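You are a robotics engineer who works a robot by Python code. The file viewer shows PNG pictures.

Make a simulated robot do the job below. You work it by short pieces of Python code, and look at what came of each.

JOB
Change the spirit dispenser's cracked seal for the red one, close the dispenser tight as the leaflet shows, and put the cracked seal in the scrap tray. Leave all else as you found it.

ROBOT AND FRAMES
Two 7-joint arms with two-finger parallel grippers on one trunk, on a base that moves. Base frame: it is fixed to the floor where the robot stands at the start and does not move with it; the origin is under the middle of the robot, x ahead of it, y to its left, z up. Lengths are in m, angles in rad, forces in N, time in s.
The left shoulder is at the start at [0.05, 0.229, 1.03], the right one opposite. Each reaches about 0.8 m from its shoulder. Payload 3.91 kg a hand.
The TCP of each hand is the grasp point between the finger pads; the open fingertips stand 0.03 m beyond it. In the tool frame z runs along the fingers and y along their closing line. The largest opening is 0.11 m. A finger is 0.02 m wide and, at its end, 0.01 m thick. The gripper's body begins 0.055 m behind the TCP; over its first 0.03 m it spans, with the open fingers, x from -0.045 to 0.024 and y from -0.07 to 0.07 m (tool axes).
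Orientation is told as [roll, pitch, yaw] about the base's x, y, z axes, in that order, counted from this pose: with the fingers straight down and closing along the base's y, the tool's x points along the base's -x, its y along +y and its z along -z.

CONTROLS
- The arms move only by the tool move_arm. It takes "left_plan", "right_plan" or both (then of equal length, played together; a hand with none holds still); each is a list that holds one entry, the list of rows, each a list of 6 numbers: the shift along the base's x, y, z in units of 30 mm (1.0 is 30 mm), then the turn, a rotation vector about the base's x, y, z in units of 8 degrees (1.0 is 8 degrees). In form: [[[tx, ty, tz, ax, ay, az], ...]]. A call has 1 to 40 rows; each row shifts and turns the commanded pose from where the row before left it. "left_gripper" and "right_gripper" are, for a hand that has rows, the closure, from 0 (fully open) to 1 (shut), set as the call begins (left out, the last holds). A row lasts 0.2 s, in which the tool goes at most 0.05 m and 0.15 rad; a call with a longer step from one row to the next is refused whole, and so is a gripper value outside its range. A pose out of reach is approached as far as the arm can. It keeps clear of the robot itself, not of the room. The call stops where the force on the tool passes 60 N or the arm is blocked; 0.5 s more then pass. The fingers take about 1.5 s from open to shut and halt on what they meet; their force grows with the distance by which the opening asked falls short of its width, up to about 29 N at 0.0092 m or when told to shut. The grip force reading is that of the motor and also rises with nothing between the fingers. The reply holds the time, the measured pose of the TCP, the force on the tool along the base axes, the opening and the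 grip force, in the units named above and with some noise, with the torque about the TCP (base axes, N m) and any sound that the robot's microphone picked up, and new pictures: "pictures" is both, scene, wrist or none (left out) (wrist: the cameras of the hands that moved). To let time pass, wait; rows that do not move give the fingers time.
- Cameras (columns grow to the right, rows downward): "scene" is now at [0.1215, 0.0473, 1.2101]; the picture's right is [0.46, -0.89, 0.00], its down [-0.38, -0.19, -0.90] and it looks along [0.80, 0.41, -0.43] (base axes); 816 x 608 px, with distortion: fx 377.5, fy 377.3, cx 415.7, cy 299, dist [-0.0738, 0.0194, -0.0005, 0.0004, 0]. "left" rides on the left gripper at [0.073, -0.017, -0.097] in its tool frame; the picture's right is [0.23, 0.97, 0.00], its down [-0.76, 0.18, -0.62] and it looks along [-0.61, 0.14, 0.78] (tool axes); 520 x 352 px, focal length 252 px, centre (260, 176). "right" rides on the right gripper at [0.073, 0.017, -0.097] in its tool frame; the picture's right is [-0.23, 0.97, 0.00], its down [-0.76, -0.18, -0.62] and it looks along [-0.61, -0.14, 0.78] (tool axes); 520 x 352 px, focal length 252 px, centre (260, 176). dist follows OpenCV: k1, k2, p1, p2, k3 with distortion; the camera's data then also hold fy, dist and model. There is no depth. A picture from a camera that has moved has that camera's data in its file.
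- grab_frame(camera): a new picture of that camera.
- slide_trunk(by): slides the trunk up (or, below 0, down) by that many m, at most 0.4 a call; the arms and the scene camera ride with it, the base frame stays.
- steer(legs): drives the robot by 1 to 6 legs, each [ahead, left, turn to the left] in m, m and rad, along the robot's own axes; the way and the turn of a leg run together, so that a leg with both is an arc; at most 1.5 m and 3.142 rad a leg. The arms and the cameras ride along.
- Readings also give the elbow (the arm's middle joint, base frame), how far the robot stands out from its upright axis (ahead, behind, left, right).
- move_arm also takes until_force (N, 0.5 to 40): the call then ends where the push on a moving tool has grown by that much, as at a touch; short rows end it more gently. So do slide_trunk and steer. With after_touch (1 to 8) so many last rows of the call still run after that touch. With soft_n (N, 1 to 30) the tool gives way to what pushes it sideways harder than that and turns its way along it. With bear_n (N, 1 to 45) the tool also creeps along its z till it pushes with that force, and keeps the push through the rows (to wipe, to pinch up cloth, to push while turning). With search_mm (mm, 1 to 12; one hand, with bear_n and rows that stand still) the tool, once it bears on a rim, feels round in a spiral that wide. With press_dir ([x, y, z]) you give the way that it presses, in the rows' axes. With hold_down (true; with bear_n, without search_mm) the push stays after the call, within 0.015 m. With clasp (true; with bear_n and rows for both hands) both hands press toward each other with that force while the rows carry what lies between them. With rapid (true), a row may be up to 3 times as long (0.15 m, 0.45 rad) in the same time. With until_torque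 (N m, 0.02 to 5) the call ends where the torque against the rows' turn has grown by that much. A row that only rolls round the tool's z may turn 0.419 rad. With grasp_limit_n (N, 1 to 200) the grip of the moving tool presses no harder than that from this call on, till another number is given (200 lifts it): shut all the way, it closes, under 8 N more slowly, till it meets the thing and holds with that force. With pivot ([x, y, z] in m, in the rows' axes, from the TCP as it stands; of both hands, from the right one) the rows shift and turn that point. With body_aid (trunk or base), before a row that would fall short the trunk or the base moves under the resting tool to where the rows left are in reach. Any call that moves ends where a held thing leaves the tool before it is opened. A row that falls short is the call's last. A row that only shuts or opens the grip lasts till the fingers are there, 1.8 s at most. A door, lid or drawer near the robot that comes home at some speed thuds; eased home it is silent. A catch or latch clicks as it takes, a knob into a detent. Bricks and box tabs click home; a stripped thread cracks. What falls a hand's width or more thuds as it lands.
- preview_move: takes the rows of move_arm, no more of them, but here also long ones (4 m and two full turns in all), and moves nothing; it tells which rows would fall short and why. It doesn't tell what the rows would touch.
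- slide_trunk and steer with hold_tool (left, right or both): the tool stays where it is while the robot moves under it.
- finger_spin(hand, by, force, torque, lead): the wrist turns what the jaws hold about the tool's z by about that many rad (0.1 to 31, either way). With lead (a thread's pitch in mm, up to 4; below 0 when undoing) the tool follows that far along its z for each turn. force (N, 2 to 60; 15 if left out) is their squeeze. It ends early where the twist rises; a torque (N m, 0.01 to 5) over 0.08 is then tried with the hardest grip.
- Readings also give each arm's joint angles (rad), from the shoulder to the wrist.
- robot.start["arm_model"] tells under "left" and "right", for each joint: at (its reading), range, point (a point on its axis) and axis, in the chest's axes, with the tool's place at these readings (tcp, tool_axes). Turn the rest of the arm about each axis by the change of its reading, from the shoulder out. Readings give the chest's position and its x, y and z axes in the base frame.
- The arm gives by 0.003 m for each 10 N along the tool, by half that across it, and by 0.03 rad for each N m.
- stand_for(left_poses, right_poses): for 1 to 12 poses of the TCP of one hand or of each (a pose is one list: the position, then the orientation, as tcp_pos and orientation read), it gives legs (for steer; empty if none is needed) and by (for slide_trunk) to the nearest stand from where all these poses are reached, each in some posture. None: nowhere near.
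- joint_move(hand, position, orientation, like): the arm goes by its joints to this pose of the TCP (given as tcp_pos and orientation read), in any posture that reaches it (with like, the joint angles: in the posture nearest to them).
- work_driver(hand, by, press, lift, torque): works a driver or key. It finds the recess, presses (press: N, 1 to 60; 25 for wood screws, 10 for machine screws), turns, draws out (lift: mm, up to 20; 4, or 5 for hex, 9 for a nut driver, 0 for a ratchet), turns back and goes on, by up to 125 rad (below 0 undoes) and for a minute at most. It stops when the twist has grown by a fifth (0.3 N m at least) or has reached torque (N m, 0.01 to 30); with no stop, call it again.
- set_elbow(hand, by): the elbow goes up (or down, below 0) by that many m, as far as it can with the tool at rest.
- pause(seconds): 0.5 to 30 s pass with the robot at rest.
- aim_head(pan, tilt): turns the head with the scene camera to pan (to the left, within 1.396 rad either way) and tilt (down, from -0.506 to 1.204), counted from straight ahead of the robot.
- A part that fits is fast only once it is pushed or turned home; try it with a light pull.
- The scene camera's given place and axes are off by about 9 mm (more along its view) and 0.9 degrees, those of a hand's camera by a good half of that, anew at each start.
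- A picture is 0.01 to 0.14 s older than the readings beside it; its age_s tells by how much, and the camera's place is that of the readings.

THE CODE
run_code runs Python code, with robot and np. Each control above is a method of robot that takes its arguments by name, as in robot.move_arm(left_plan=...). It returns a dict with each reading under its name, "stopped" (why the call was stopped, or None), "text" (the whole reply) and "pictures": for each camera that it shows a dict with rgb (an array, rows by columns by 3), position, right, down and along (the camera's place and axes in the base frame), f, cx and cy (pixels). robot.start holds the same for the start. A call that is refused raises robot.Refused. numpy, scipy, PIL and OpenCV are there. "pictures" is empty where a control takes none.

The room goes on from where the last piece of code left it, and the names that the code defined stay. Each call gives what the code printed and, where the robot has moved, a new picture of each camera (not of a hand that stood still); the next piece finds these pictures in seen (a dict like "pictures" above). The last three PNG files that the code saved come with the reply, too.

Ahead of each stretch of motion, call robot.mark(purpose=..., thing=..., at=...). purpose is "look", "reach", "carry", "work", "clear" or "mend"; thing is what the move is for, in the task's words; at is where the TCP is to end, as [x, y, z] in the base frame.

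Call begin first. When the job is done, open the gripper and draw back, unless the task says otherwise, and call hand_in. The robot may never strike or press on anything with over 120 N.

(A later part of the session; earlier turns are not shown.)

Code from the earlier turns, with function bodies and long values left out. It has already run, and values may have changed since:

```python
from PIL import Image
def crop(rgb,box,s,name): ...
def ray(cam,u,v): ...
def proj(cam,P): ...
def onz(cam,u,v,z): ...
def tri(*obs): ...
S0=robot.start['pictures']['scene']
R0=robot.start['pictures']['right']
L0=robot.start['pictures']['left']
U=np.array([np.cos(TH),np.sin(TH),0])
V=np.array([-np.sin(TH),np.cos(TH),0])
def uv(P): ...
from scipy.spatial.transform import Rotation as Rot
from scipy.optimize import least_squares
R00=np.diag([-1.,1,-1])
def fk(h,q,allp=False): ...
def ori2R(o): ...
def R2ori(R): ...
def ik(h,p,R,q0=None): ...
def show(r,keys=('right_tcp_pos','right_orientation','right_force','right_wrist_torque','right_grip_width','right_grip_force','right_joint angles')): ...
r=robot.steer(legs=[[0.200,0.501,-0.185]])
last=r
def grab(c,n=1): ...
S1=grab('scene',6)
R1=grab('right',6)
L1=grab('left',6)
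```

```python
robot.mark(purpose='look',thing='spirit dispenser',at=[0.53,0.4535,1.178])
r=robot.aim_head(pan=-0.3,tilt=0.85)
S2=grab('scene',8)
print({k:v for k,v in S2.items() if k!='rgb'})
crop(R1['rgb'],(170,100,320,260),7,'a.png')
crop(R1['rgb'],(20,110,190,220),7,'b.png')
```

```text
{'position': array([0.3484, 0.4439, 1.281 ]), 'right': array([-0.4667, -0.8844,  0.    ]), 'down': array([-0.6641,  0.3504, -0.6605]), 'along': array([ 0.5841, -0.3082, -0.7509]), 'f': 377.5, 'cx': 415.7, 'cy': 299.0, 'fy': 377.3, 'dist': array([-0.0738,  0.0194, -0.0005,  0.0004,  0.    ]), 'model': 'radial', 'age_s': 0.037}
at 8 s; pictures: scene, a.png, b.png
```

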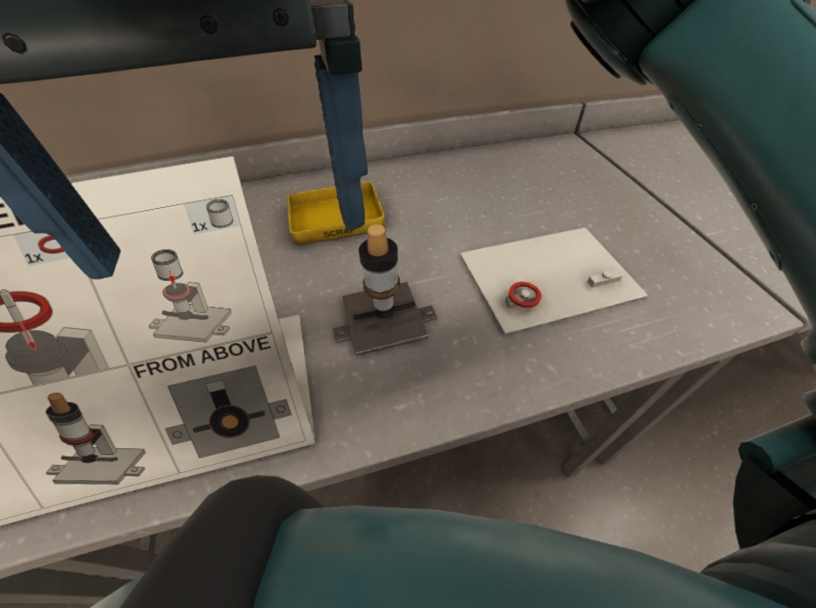

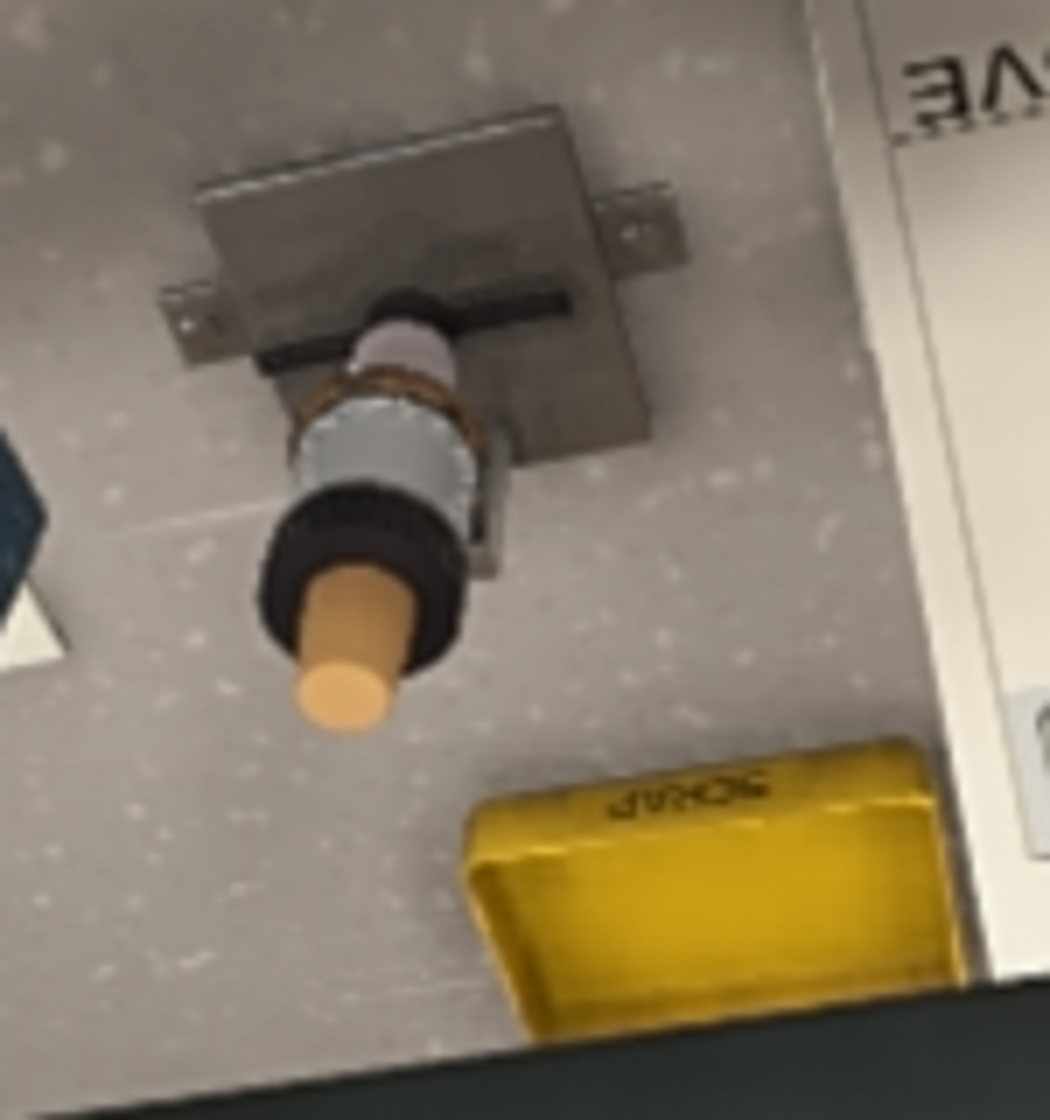

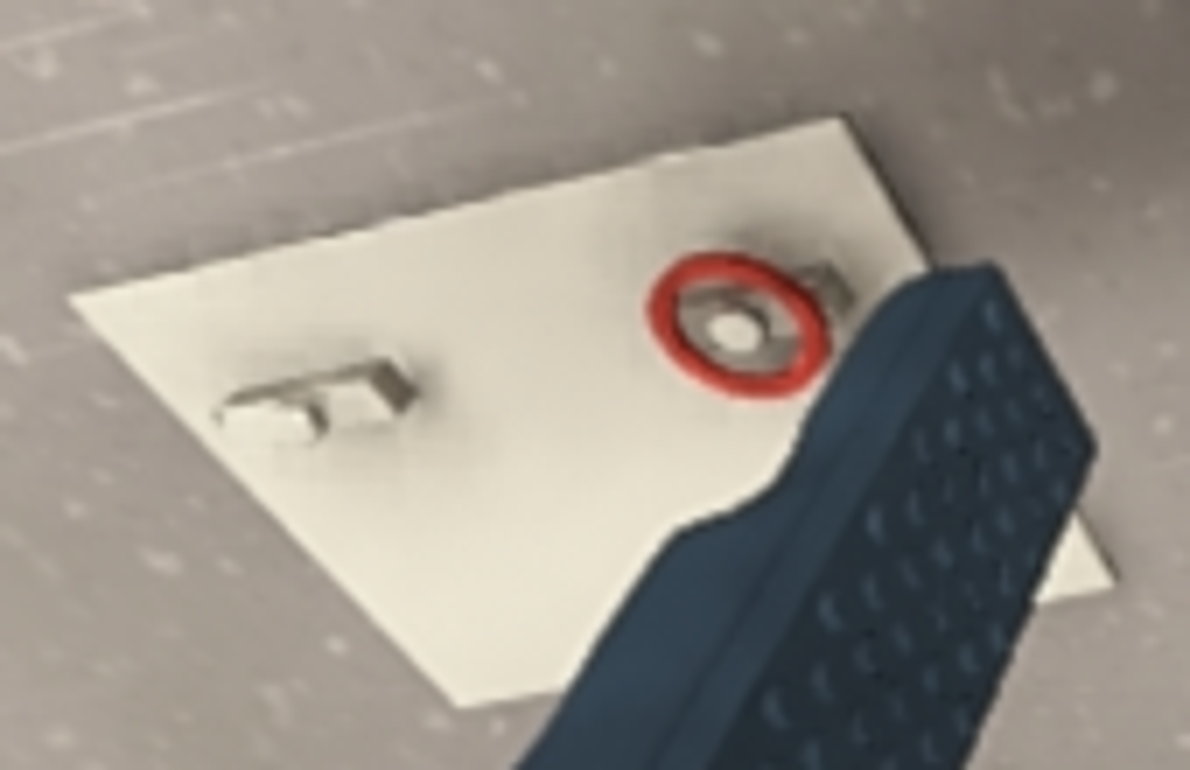

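```python
from PIL import ImageDraw
def gcrop(rgb,box,s,name,step=10,pts=None,lines=None,gamma=1.0):
    a=(255*(rgb/255.)**gamma).astype(np.uint8)
    im=Image.fromarray(a).crop(box); im=im.resize((im.width*s,im.height*s),Image.BICUBIC); d=ImageDraw.Draw(im)
    T=lambda u,v:((u-box[0]+.5)*s,(v-box[1]+.5)*s)
    for u in range((box[0]//step+1)*step,box[2],step):
        x=T(u,0)[0]; d.line([(x,0),(x,8)],fill=(0,255,255)); d.text((x+2,8),str(u),fill=(0,255,255))
    for v in range((box[1]//step+1)*step,box[3],step):
        y=T(0,v)[1]; d.line([(0,y),(8,y)],fill=(0,255,255)); d.text((10,y-5),str(v),fill=(0,255,255))
    for L in (lines or []):
        for p in L:
            x,y=T(*p); d.ellipse([x-1,y-1,x+1,y+1],fill=(0,255,0))
    for p in (pts if pts is not None else []):
        x,y=T(*p); d.line([(x-6,y),(x+6,y)],fill=(255,0,255)); d.line([(x,y-6),(x,y+6)],fill=(255,0,255))
    im.save(name)
gcrop(S2['rgb'],(320,215,450,365),8,'a.png')
gcrop(S2['rgb'],(450,220,660,340),6,'b.png')
gcrop(S1['rgb'],(570,380,780,608),5,'c.png')
```

```text
at 8 s; pictures: a.png, b.png, c.png
```

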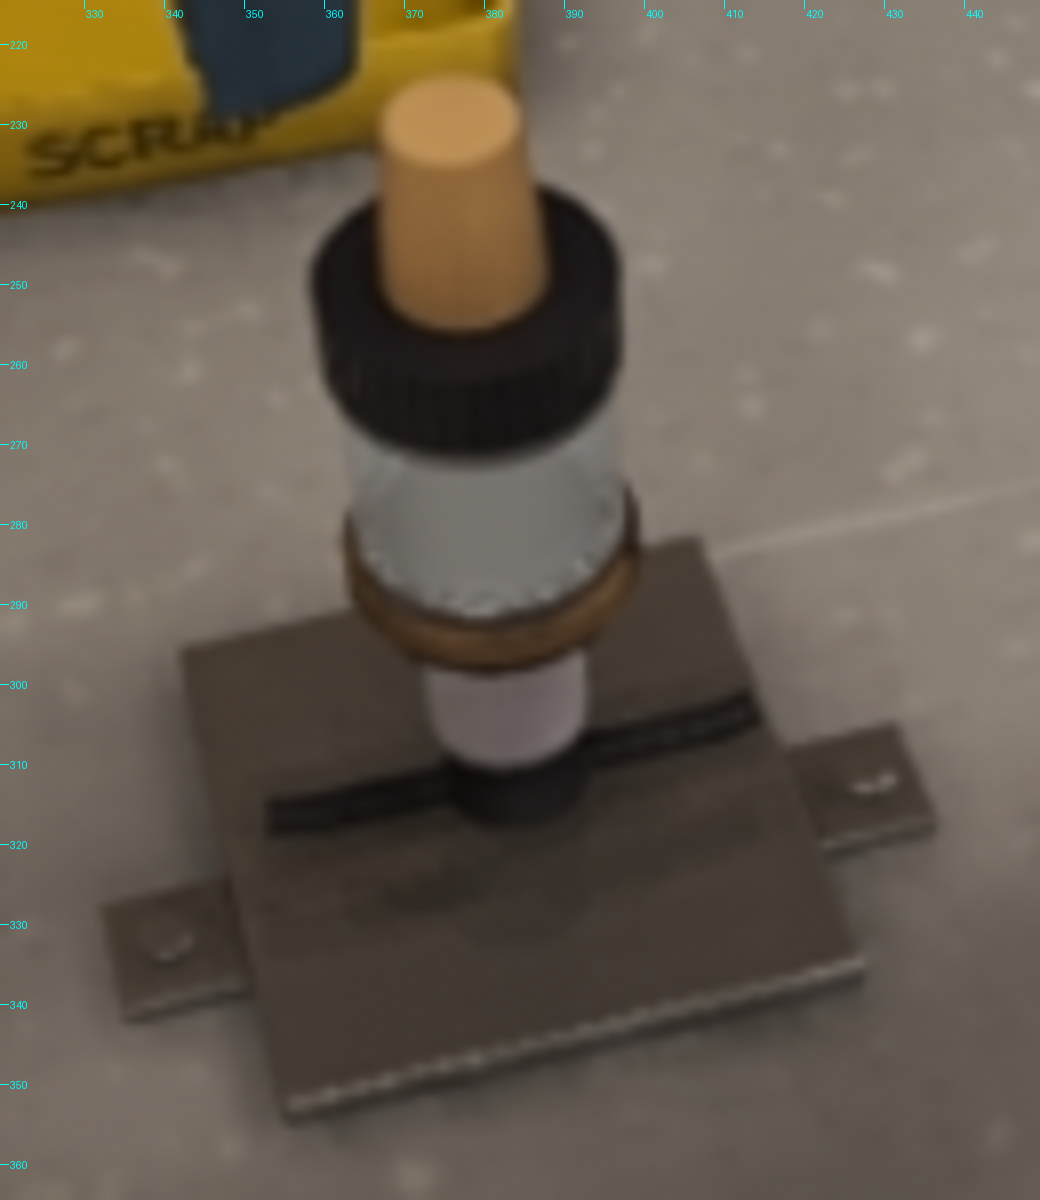

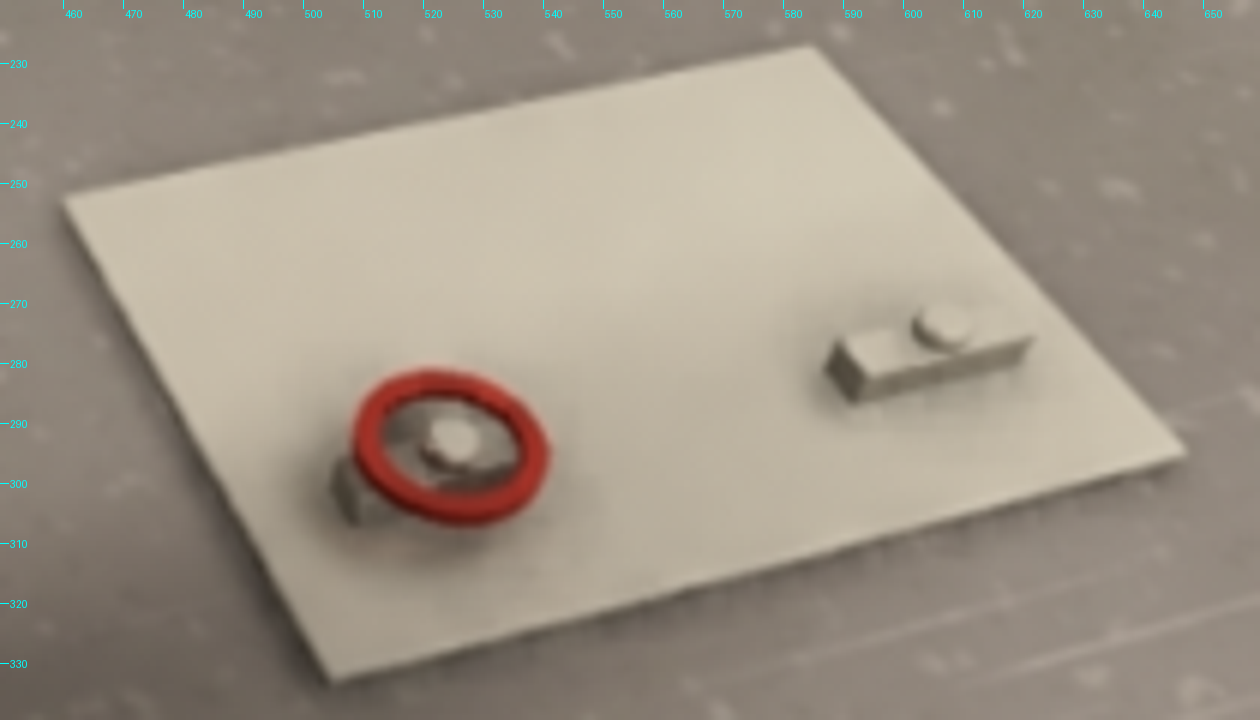

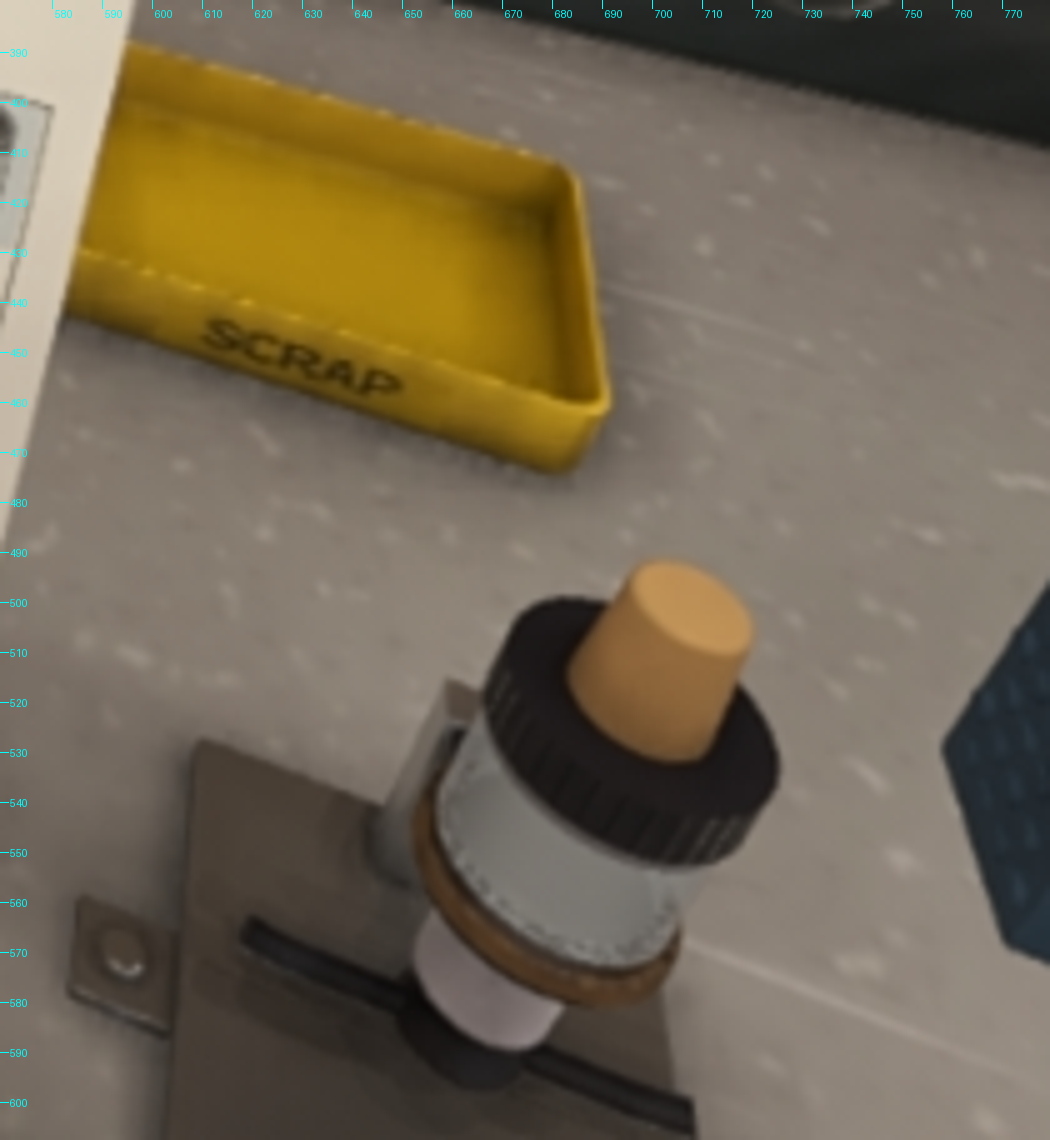

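```python
st=robot.grab_frame(camera='right')
print(st['text'])
def pose(r,h='right'): return np.array(r[h+'_tcp_pos'],float),ori2R(r[h+'_orientation'])
p,R=pose(last)
tips=np.array([[sx*.01,sy*y,0.03] for sy in(-1,1) for y in (0.055,0.065) for sx in (-1,1)])
W=p+tips@R.T
print(tips);print(proj(R1,W))
gcrop(R1['rgb'],(100,80,440,240),4,'a.png',pts=proj(R1,W),step=20,gamma=0.7)
gcrop(S2['rgb'],(60,170,400,300),4,'b.png',pts=proj(S2,W),step=20,gamma=0.7)
```

```text
taken
[[-0.01  -0.055  0.03 ]
 [ 0.01  -0.055  0.03 ]
 [-0.01  -0.065  0.03 ]
 [ 0.01  -0.065  0.03 ]
 [-0.01   0.055  0.03 ]
 [ 0.01   0.055  0.03 ]
 [-0.01   0.065  0.03 ]
 [ 0.01   0.065  0.03 ]]
[[179.6779 172.1469]
 [165.2482 145.7861]
 [165.165  174.9693]
 [149.6931 149.0935]
 [358.5331 137.3645]
 [358.8441 104.6228]
 [376.7693 133.8181]
 [378.7826 100.3834]]
at 8 s; pictures: a.png, b.png
```

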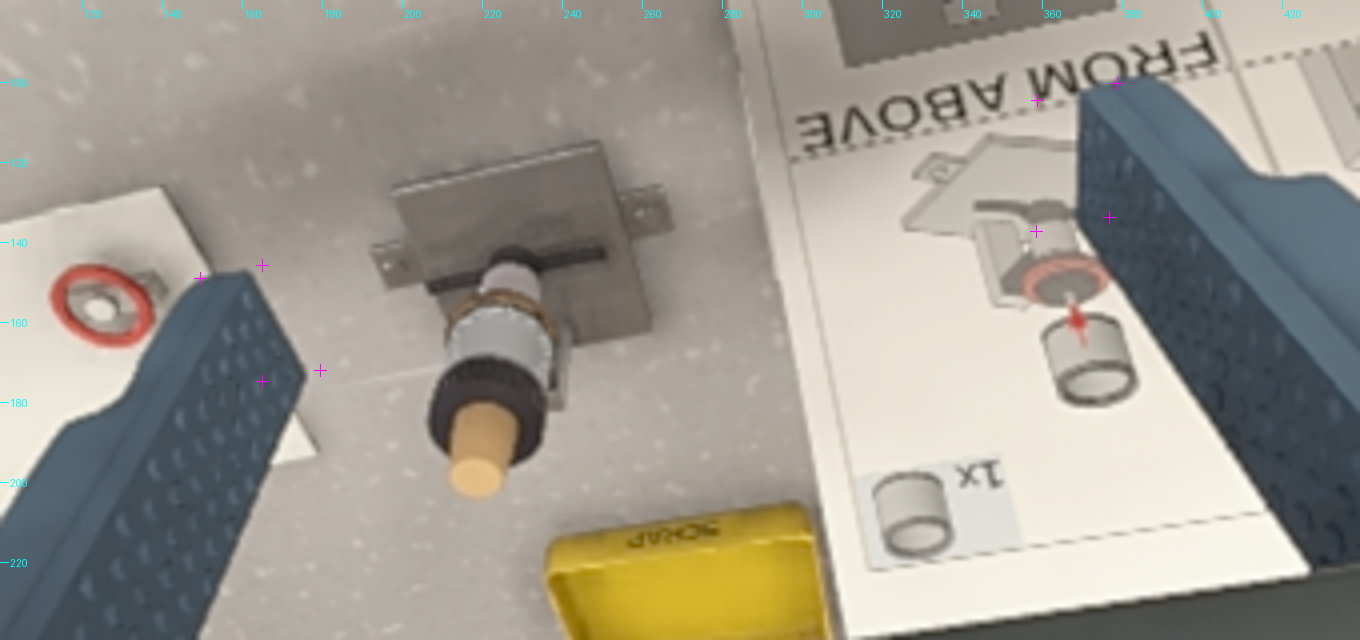

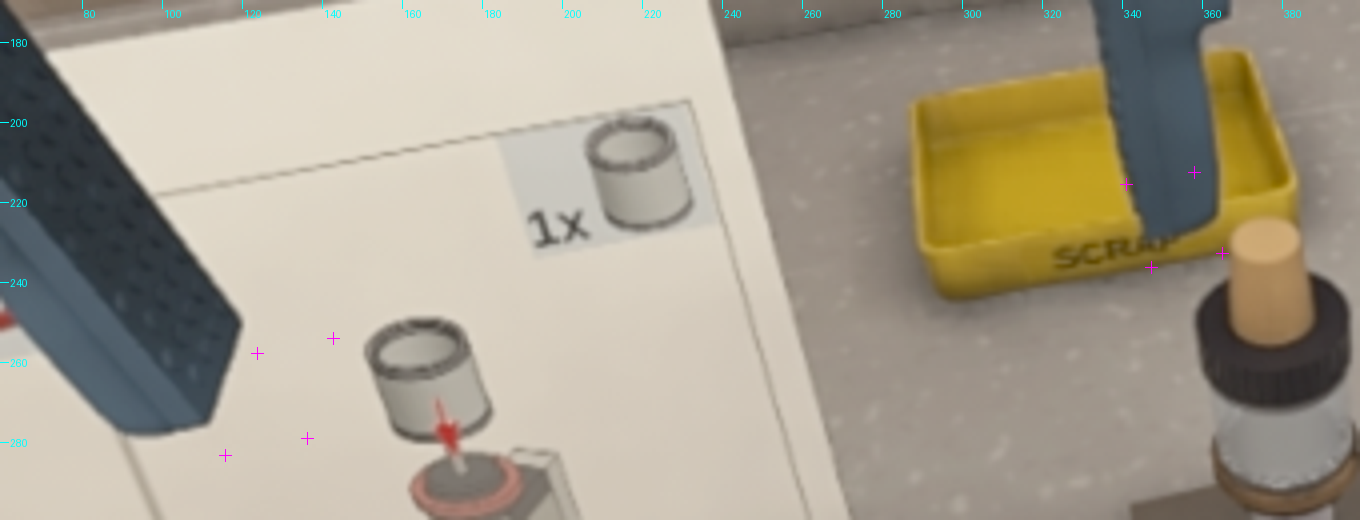

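```python
def camR(c): return np.array([c['right'],c['down'],c['along']]).T
def corr(c,x):
    R=camR(c); u_,s_,vt=np.linalg.svd(R); R=u_@vt
    d=dict(c); d['position']=np.array(c['position'])+R@x[:3]; R2=R@Rot.from_rotvec(x[3:6]).as_matrix()
    d['right'],d['down'],d['along']=R2.T; return d
VIEWS={'S0':(S0,'s',0),'R0':(R0,'r',0),'L0':(L0,'l',0),'S1':(S1,'s',1),'S2':(S2,'s',1),'R1':(R1,'r',1),'L1':(L1,'l',1)}
OBS={
'S2':dict(cork=(375.9,229.5),pfl=(355.6,352.75),pfr=(427.6,334.75),pbl=(342,295.75),pbr=(406.9,281.4),sl=(340.4,331.6),sr=(428.25,311.75),mbl=(459.8,252.7),mbr=(584.5,226.7),mfr=(647.7,294.8),mfl=(504.7,333.2),peg1=(525.3,292.7),peg2=(607.2,273.2),ltr=(234,156.5),lbr=(314.5,443)),
'R1':dict(cork=(218.8,199.1),pfl=(249.1,115.6),pfr=(197.5,127.8),pbl=(262.5,162.1),sl=(260.4,132.8),sr=(196.9,146.1),mfr=(29.2,152.1),mfl=(139.5,126.4),mbl=(178.9,192.8),mbr=(85.1,210.9),peg1=(124.5,157.1),peg2=(60.4,170.1),lbr=(275.5,43.5)),
'S1':dict(cork=(707.9,501.1),pbl=(609.1,527.1),sl=(593.9,569.5),ltr=(598.3,370.5),ltl=(261.3,283),lbl=(211.5,495.5)),
'S0':dict(cork=(414.7,245.8),pfl=(380.5,330.8),pfr=(423.3,348.7),pbr=(456.5,325.2),sl=(388.7,320.5),sr=(442,342.5),mfl=(467.5,380.9),mfr=(643.1,457.1),mbr=(663.5,384.3),peg2=(611.9,408.1),ltr=(366.3,177.3),ltl=(241.7,163.3),lbr=(313,342),lbl=(203.7,283.3)),
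'R0':dict(mfr=(260.2,209.5),mfl=(400.3,205),peg2=(288.7,232.8)),
'L0':dict(mfl=(143,191),lbr=(288.5,207.7)),
'L1':dict(lbl=(318.3,61.5)),
}
# finger tip observations: view, tcp pose, side, xsign, width, pixel
p1,Rr1=pose(last)
FOBS=[('R1',p1,Rr1,-1,1,.110,(161.25,147.5)),('R1',p1,Rr1,-1,-1,.110,(176.25,173.25)),('R1',p1,Rr1,1,1,.110,(369.75,102.5)),('R1',p1,Rr1,1,-1,.110,(368.75,135)),
('S2',p1,Rr1,1,1,.110,(111.5,275.5)),('S2',p1,Rr1,1,-1,.110,(120,250.5)),('S2',p1,Rr1,-1,1,.110,(345.75,229)),('S1',p1,Rr1,-1,-1,.110,(757.7,528.7))]
def BA(verbose=True,vs=(0.0005,0.0015)):
    names=sorted({n for o in OBS.values() for n in o if sum(n in k for k in OBS.values())>1})
    vn=list(VIEWS)
    X0=np.array([tri(*[(VIEWS[v][0],)+o[n] for v,o in OBS.items() if n in o])[0] for n in names])
    def unpack(x):
        off={'s':x[0:6],'r':x[6:12],'l':x[12:18]};odo=x[18:21];fg=x[21:24];dv=x[24:24+6*len(vn)].reshape(-1,6);X=x[24+6*len(vn):].reshape(-1,3)
        cams={}
        for i,v in enumerate(vn):
            c,k,s=VIEWS[v];c=corr(c,off[k]+dv[i])
            if s==0:
                Rz=Rot.from_rotvec([0,0,odo[2]]).as_matrix()
                c['position']=Rz@c['position']+[odo[0],odo[1],0]
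                for a in('right','down','along'):c[a]=Rz@c[a]
            cams[v]=c
        return off,odo,fg,dv,X,cams
    def f(x,rep=False):
        off,odo,fg,dv,X,cams=unpack(x);r=[]
        for v,o in OBS.items():
            ns=[n for n in o if n in names]
            if not ns: continue
            e=proj(cams[v],X[[names.index(n) for n in ns]])-np.array([o[n] for n in ns]);r+=list(e.ravel()/0.6)
            if rep: print(v,{n:tuple(k.round(1).tolist()) for n,k in zip(ns,e) if np.abs(k).max()>0.8})
        for v,p,R,sy,sx,w,px in FOBS:
            e=proj(cams[v],p+R@np.array([sx*(0.01+fg[2]),sy*(w/2+fg[0]),0.03+fg[1]]))[0]-px;r+=list(e/1.0)
            if rep: print('f',v,e.round(1))
        r+=list(off['s']/[.005,.005,.008,.009,.009,.009])+list(off['r']/[.003,.003,.004,.005,.005,.005])+list(off['l']/[.003,.003,.004,.005,.005,.005])
        r+=list(odo/[.004,.004,.004])+list(fg/[.004,.003,.001])+list((dv/([vs[0]]*3+[vs[1]]*3)).ravel())
        return np.array(r)
    s=least_squares(f,np.r_[np.zeros(24+6*len(vn)),X0.ravel()],loss='soft_l1',x_scale=0.001)
    off,odo,fg,dv,X,cams=unpack(s.x)
    sd=np.sqrt(np.diag(np.linalg.inv(s.jac.T@s.jac)))[24+6*len(vn):].reshape(-1,3)
    if verbose:
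        f(s.x,True);print('off',off,'odo',odo,'finger',fg,'cost',s.cost)
        for n,P,e in zip(names,X,sd):print(n,P,uv(P),e)
    return off,dict(zip(names,X)),cams
OFF,LM,CAMS=BA()
```

```text
S2 {'lbr': (-0.2, -0.8)}
R1 {'sl': (1.0, 0.6)}
S1 {}
S0 {}
R0 {}
L0 {}
L1 {}
f R1 [0.4 0. ]
f R1 [-0.1 -0.1]
f R1 [-0.  0.]
f R1 [-0.1 -0. ]
f S2 [-0.1  0.1]
f S2 [-0.1 -0.3]
f S2 [0.6 0.1]
f S1 [-0.3 -0.2]
off {'s': array([-0.0008, -0.0009,  0.0177, -0.0051, -0.0035, -0.0042]), 'r': array([-0.0012, -0.0009,  0.0076, -0.0003, -0.0015,  0.0031]), 'l': array([ 0.0044, -0.0002, -0.007 ,  0.001 ,  0.0033, -0.0054])} odo [-0.0014 -0.0011  0.0004] finger [ 0.001  -0.0001 -0.0007] cost 16.976243584731428
cork [0.6617 0.3296 1.0152] [0.5849 0.4522 1.0152] [0.0018 0.0012 0.0028]
lbl [0.6252 0.8826 0.8534] [0.4414 0.9875 0.8534] [0.0026 0.0031 0.0043]
lbr [0.5453 0.4694 0.8536] [0.4435 0.5666 0.8536] [0.0015 0.001  0.0037]
ltl [0.7707 0.8518 1.1152] [0.5901 0.9856 1.1152] [0.0052 0.0046 0.0035]
ltr [0.6931 0.4397 1.1132] [0.5942 0.5663 1.1132] [0.0023 0.0007 0.0025]
mbl [0.7359 0.1624 0.8537] [0.6902 0.3027 0.8537] [0.0059 0.0053 0.0076]
mbr [ 0.6934 -0.0737  0.8534] [0.6945 0.0627 0.8534] [0.0027 0.0039 0.004 ]
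mfl [0.5709 0.193  0.8525] [0.5223 0.3005 0.8525] [0.0016 0.0019 0.0034]
mfr [ 0.5269 -0.0423  0.8532] [0.525  0.0611 0.8532] [0.002  0.0035 0.0038]
pbl [0.7331 0.3666 0.8566] [0.6477 0.5023 0.8566] [0.0046 0.002  0.0061]
pbr [0.7162 0.2689 0.8553] [0.6501 0.4032 0.8553] [0.0027 0.0018 0.0039]
peg1 [0.6069 0.1335 0.8685] [0.5693 0.2491 0.8685] [0.0031 0.0047 0.0061]
peg2 [ 0.5789 -0.0019  0.8708] [0.5682 0.1108 0.8708] [0.002  0.0032 0.0036]
pfl [0.6333 0.3847 0.8544] [0.5463 0.5006 0.8544] [0.0019 0.0012 0.0037]
pfr [0.6156 0.2885 0.8549] [0.5476 0.4028 0.8549] [0.0018 0.0015 0.0036]
sl [0.6734 0.3906 0.8557] [0.5844 0.5143 0.8557] [0.0021 0.0012 0.0038]
sr [0.6485 0.2684 0.8558] [0.5839 0.3896 0.8558] [0.0023 0.0018 0.0039]
at 8 s; pictures: none, as the robot has not moved
```

```python
def circ(c,r,z,n=60):
    a=np.linspace(0,2*np.pi,n,endpoint=False);return np.c_[c[0]+r*np.cos(a),c[1]+r*np.sin(a),np.full(n,z)]
def W(u,v,z): return u*U+v*V+np.array([0,0,z])
D=LM['cork'][:2].copy()
prof=[(0.009,1.0152),(0.0115,0.986),(0.021,0.986),(0.021,0.971),(0.0195,0.932),(0.022,0.932),(0.022,0.926),(0.013,0.895)]
def ov(cam,box,s,name,prof=prof,c=None,extra=[],gamma=0.7):
    gcrop(cam['rgb'],box,s,name,lines=[proj(cam,circ(D if c is None else c,r,z,40)) for r,z in prof]+[proj(cam,e) for e in extra],gamma=gamma)
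ov(CAMS['S0'],(380,235,450,335),11,'a.png')
ov(CAMS['S2'],(345,215,415,325),10,'b.png')
ov(CAMS['R1'],(195,130,255,210),13,'c.png')
```

```text
at 8 s; pictures: a.png, b.png, c.png
```

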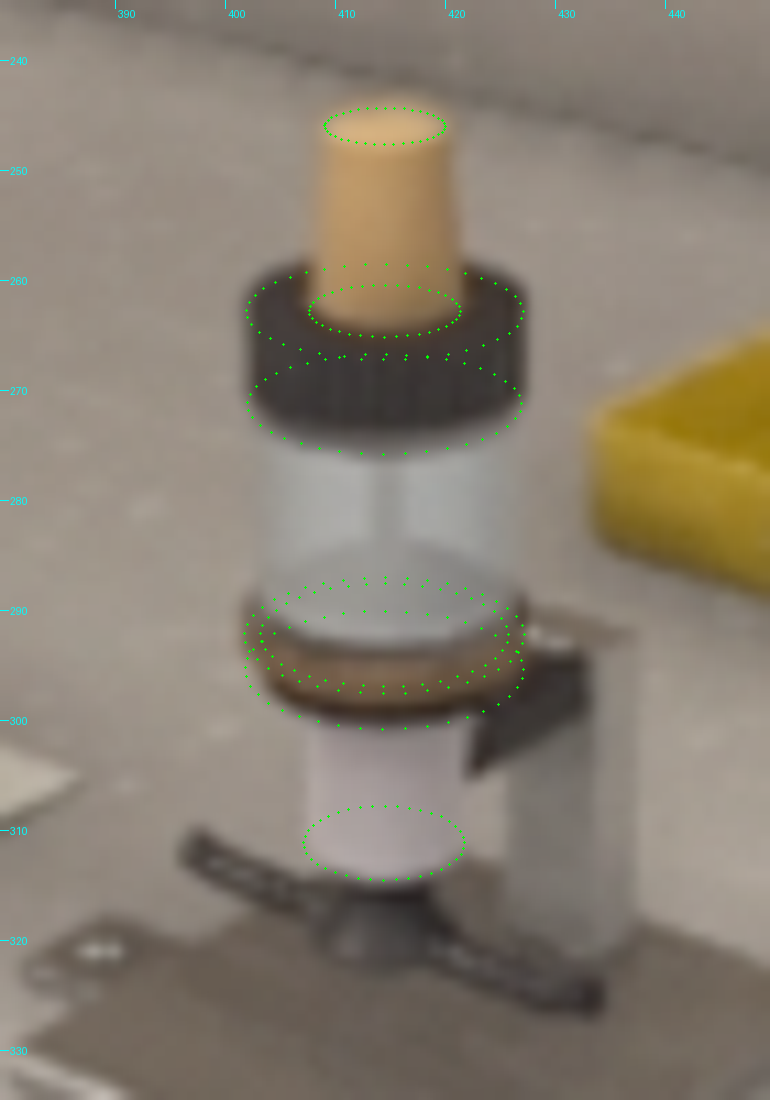

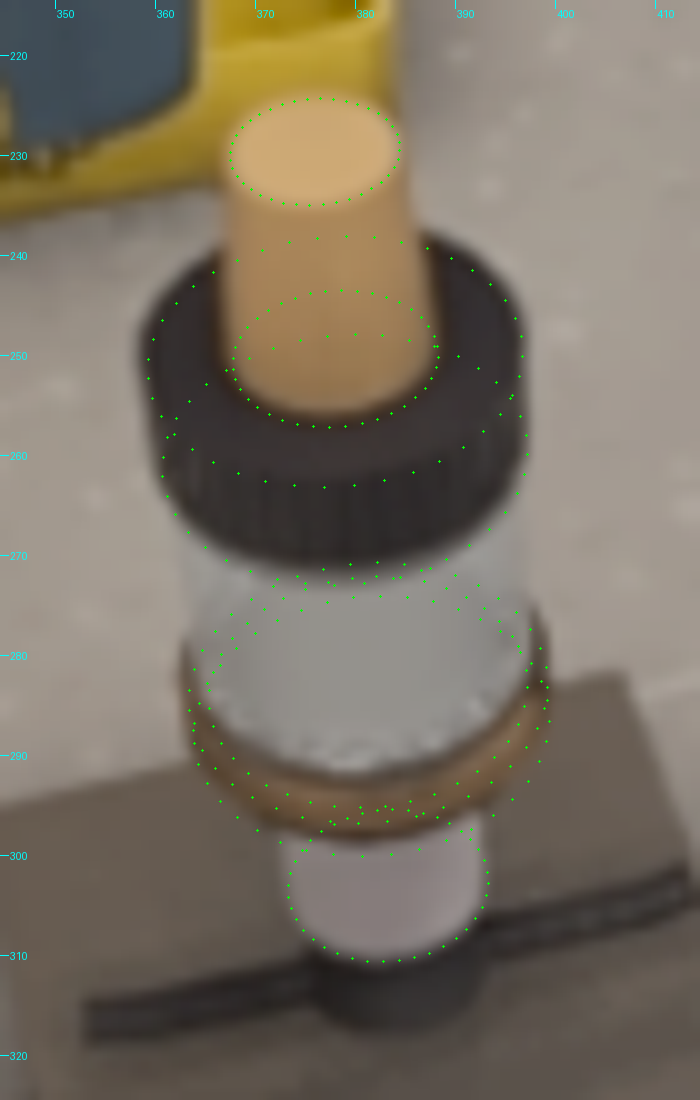

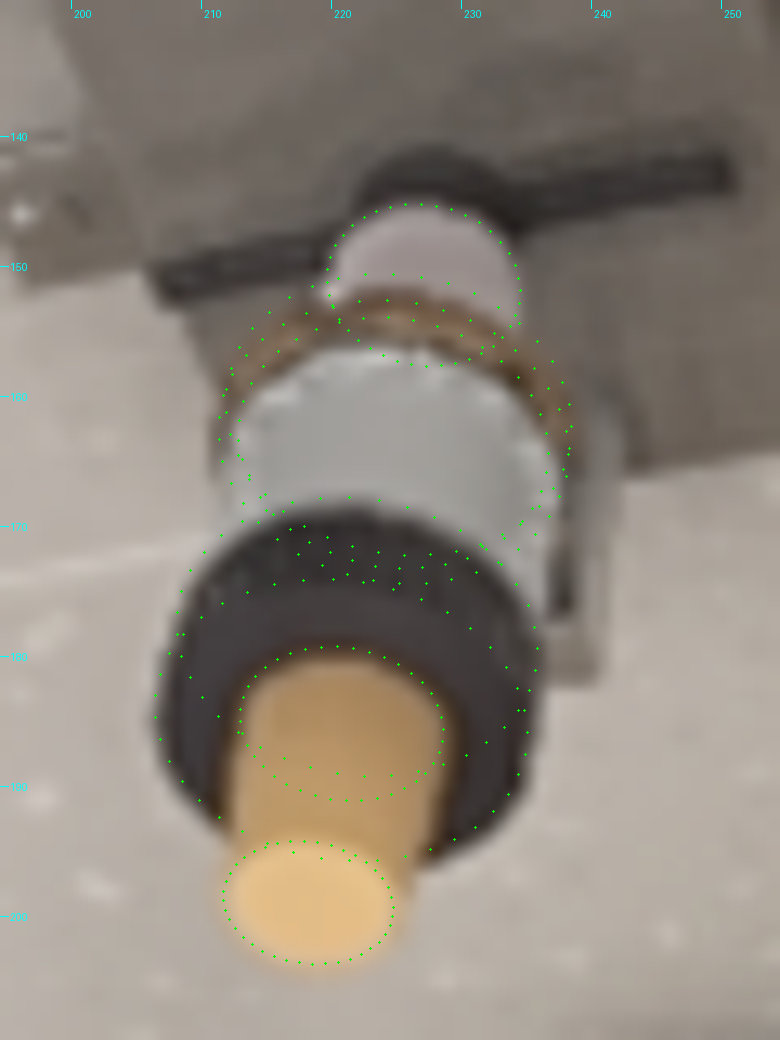

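```python
c=R1
def boxpts(c,a,b,z0,z1):
    P=[];t=np.linspace(-1,1,15)
    for s1 in(-1,1):
        for z in (z0,z1):
            P+=[(a*k,b*s1,z) for k in t]+[(a*s1,b*k,z) for k in t]
        for s2 in(-1,1): P+=[(a*s1,b*s2,z0+(z1-z0)*(k+1)/2) for k in t]
    return np.array(P)@camR(c).T+c['position']
B=boxpts(R1,0.021,0.021,-0.025,-0.002)
gcrop(S1['rgb'],(516,40,816,440),3,'a.png',lines=[proj(CAMS['S1'],B)],step=20,gamma=0.6)
B2=boxpts(L1,0.021,0.021,-0.025,-0.002)
gcrop(S1['rgb'],(0,0,280,330),3,'b.png',lines=[proj(CAMS['S1'],B2)],step=20,gamma=0.6)
Bt=(B-p1)@Rr1; i=np.argmax(np.hypot(Bt[:,0],Bt[:,1])); print(Bt[i],np.hypot(*Bt[i,:2]),Bt[:,2].max())
```

```text
[ 0.109   0.0039 -0.1027] 0.10905215051492684 -0.0846390508442693
at 8 s; pictures: a.png, b.png
```

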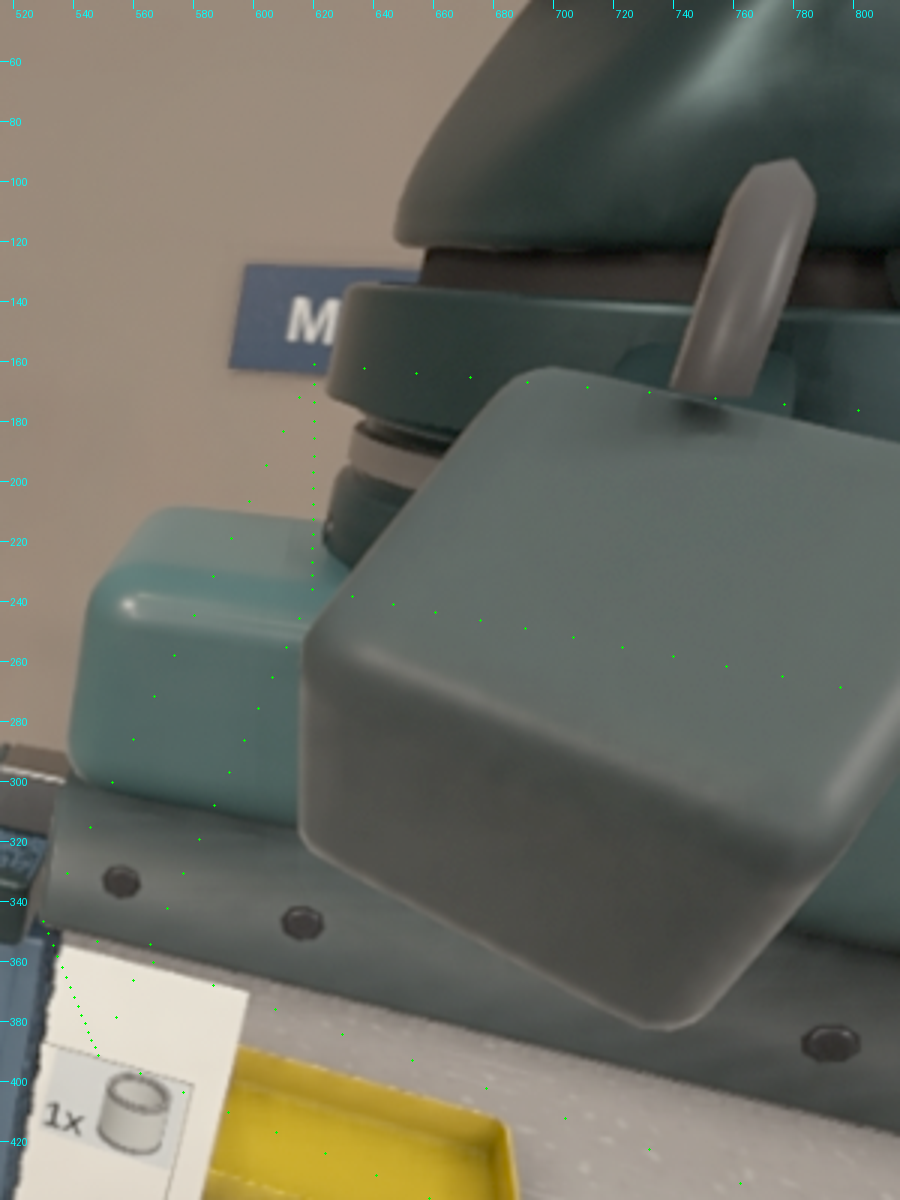

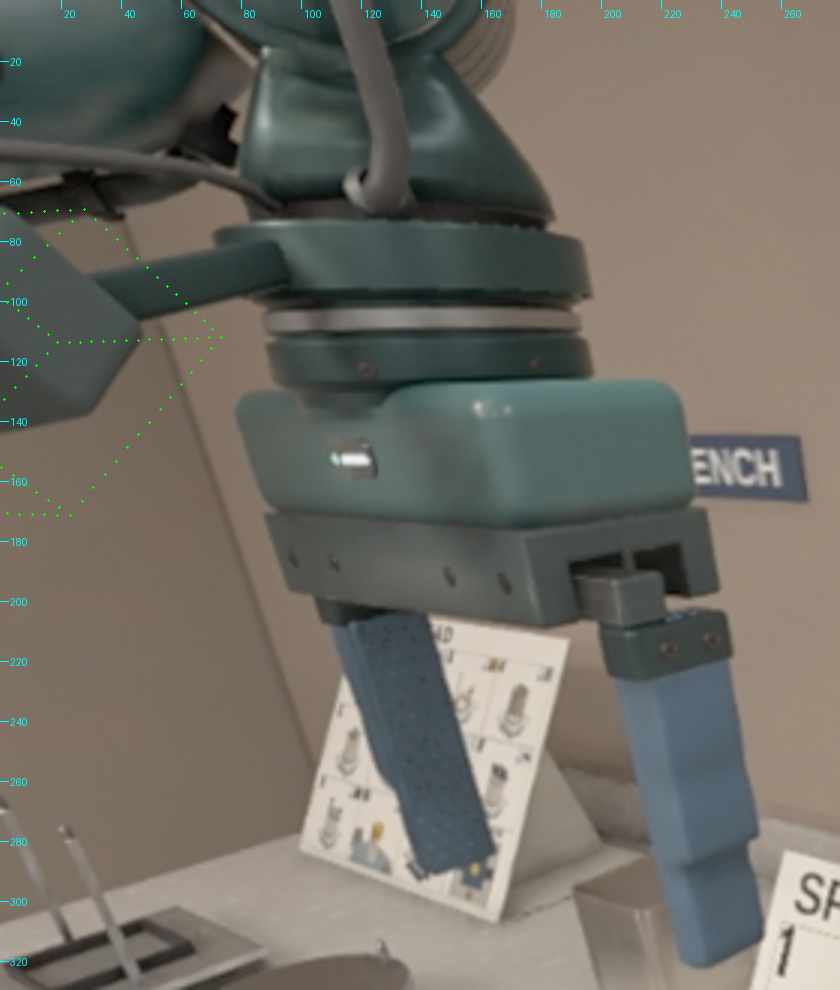

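```python
from scipy.spatial.transform import Slerp
from scipy.ndimage import gaussian_filter1d
HD=-0.19
def Ry(yaw=0.,pitch=0.):  # yaw counted from the bench's normal; pitch<0 leans the fingers ahead
    return Rot.from_rotvec([0,0,HD+yaw]).as_matrix()@Rot.from_rotvec([0,pitch,0]).as_matrix()@R00
CMD=[p1.copy(),Rr1.copy()]
def mkrows(wps,vmax=0.035,wmax=0.13,rnd=0.02,start=None,ease=True):
    p0,R0_=start or CMD
    P=[np.array(p0)]+[np.array(w[0],float) for w in wps];Rs=[R0_]
    for w in wps: Rs.append(Rs[-1] if w[1] is None else w[1])
    rot=Rot.from_matrix(Rs)
    L=[max(np.linalg.norm(P[i+1]-P[i])/vmax,(rot[i+1]*rot[i].inv()).magnitude()/wmax,1e-3) for i in range(len(P)-1)]
    s=np.r_[0,np.cumsum(L)];N=600;t=np.linspace(0,s[-1],N)
    PP=np.array([np.interp(t,s,np.array(P)[:,k]) for k in range(3)]).T
    Q=Slerp(s,rot)(np.clip(t,0,s[-1]));rv=(Q*rot[0].inv()).as_rotvec()
    if len(wps)>1 and rnd>0:
        sg=rnd/vmax/s[-1]*N
        def sm(A):
            E=np.r_[2*A[0]-A[:0:-1],A,2*A[-1]-A[-2::-1]];return gaussian_filter1d(E,sg,axis=0)[N-1:2*N-1]
        PP=sm(PP);rv=sm(rv)
    n=int(np.ceil(s[-1]))+(2 if ease and s[-1]>1.5 else 0)
    w=np.ones(n)
    if ease and s[-1]>1.5: w[[0,-1]]=0.35;w[[1,-2]]=np.minimum(w[[1,-2]],0.75)
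    f=np.r_[0,np.cumsum(w)]/w.sum()*(N-1)
    ip=lambda A:np.array([np.interp(f,np.arange(N),A[:,k]) for k in range(3)]).T
    PP=ip(PP);Q=Rot.from_rotvec(ip(rv))
    rows=[list(np.r_[(PP[i+1]-PP[i])/0.03,(Q[i+1]*Q[i].inv()).as_rotvec()/np.radians(8)]) for i in range(n)]
    return [[float(x) for x in r] for r in rows],[P[-1],Rs[-1]]
def rep(r):
    p,R=pose(r);o=np.array(r['right_orientation'])
    print('t',r['time_s'],'stop:',r['stopped'],'| p',p,'uvz',uv(p),'rpy',o,'F',r['right_force'],'T',r['right_wrist_torque'],'w',r['right_grip_width'],'gf',r['right_grip_force'],'q',r['right_joint angles'])
    for l in r['text'].split('\n'):
        if not l.startswith(('left_','right_tcp','right_ori','right_force:','right_wrist_torque:','right_grip','right_joint','right_elbow','time_s','trunk tr','robot x','stands','chest','head pan')): print('   ',l)
def clos(w): return float(np.clip(1-w/0.11,0,1))
def play(rows,end=None,**k):
    global last,CMD
    r=robot.move_arm(right_plan=[rows],**k);last=r;rep(r)
    if end is None or r['stopped'] or any(a in k for a in('soft_n','bear_n')): CMD=list(pose(r))
    else: CMD=[np.array(end[0]),end[1]]
    return r
def go(wps,w=None,vmax=0.035,wmax=0.13,rnd=0.02,still=0,ease=True,**k):
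    rows,end=mkrows(wps,vmax,wmax,rnd,ease=ease)
    if w is not None:k['right_gripper']=clos(w)
    return play(rows+[[0.]*6]*still,end,**k)
def P3(c,z): return np.array([c[0],c[1],z])
tgt=P3(D,1.06)
rows,end=mkrows([(P3(D,1.10)-0.02*U+0.01*V,Ry(-0.5)),(tgt,Ry(-0.6))])
print(len(rows),robot.preview_move(right_plan=[rows])['text'])
robot.mark(purpose='reach',thing='dispenser cap',at=list(tgt))
r=play(rows,end,right_gripper=clos(0.07))
R2=grab('right',6);S3=grab('scene',4);pR2=pose(r)
ov(corr(R2,OFF['r']),(170,30,350,230),5,'a.png',prof=[(0.009,1.0152),(0.0215,0.9875),(0.0215,0.9735),(0.0225,0.9335)])
```

```text
9 every row is in reach
t 10.8 stop: None | p [0.6603 0.33   1.0607] uvz [0.5834 0.4523 1.0607] rpy [-0.004  0.001 -0.793] F [-0.1, -0.4, -0.1] T [-0.01, -0.03, -0.04] w 0.0701 gf 0.1 q [1.854, 0.482, -1.58, 1.705, -1.302, 1.662, -1.3]
    right joints allow a turn about the tool's z of: [4.712, -1.745]
at 11 s; pictures: scene, right, a.png
```

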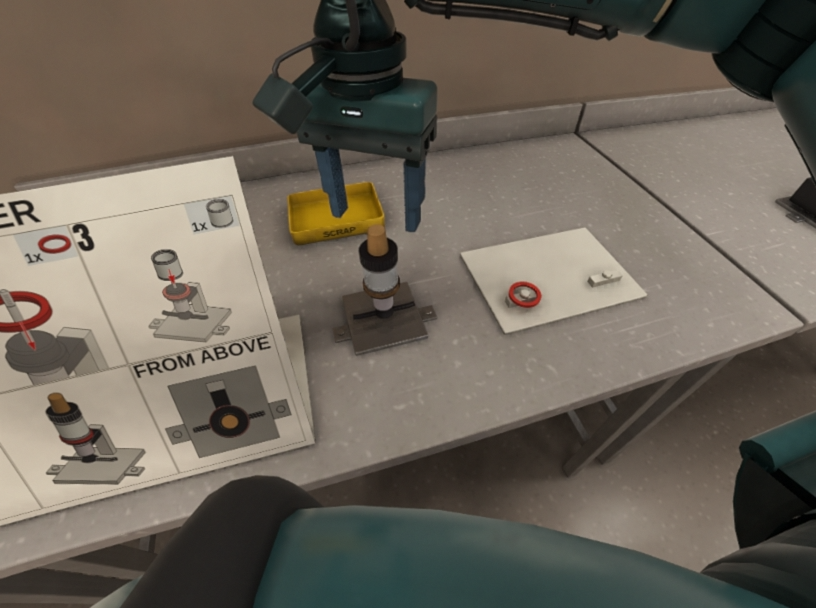

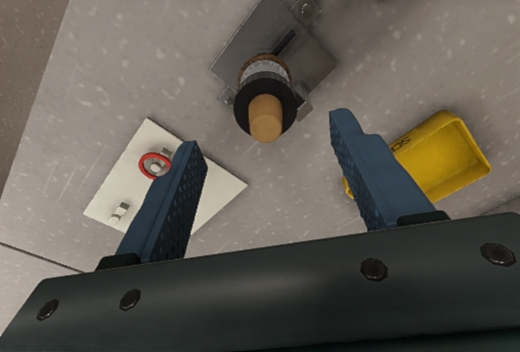

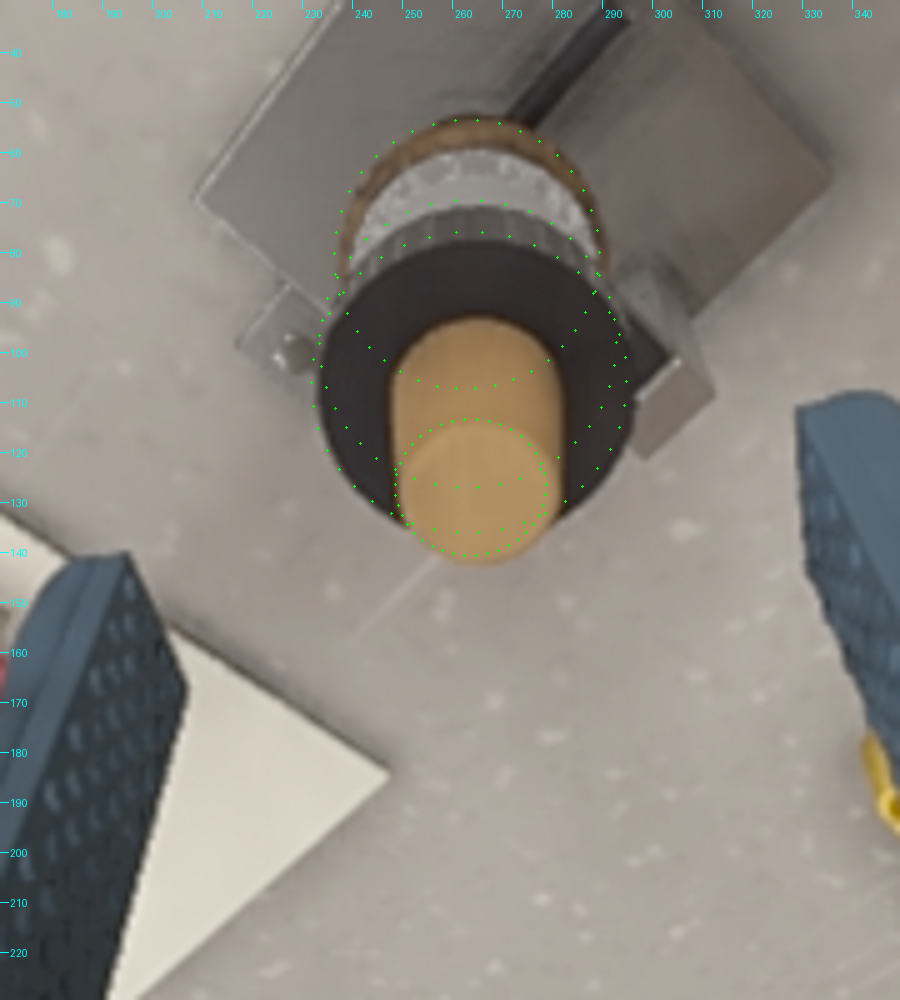

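```python
gcrop(R2['rgb'],(70,105,190,235),8,'a.png')
gcrop(S3['rgb'],(300,180,440,250),8,'b.png',gamma=0.7)
gcrop(R2['rgb'],(330,90,500,210),6,'c.png')
```

```text
at 11 s; pictures: a.png, b.png, c.png
```

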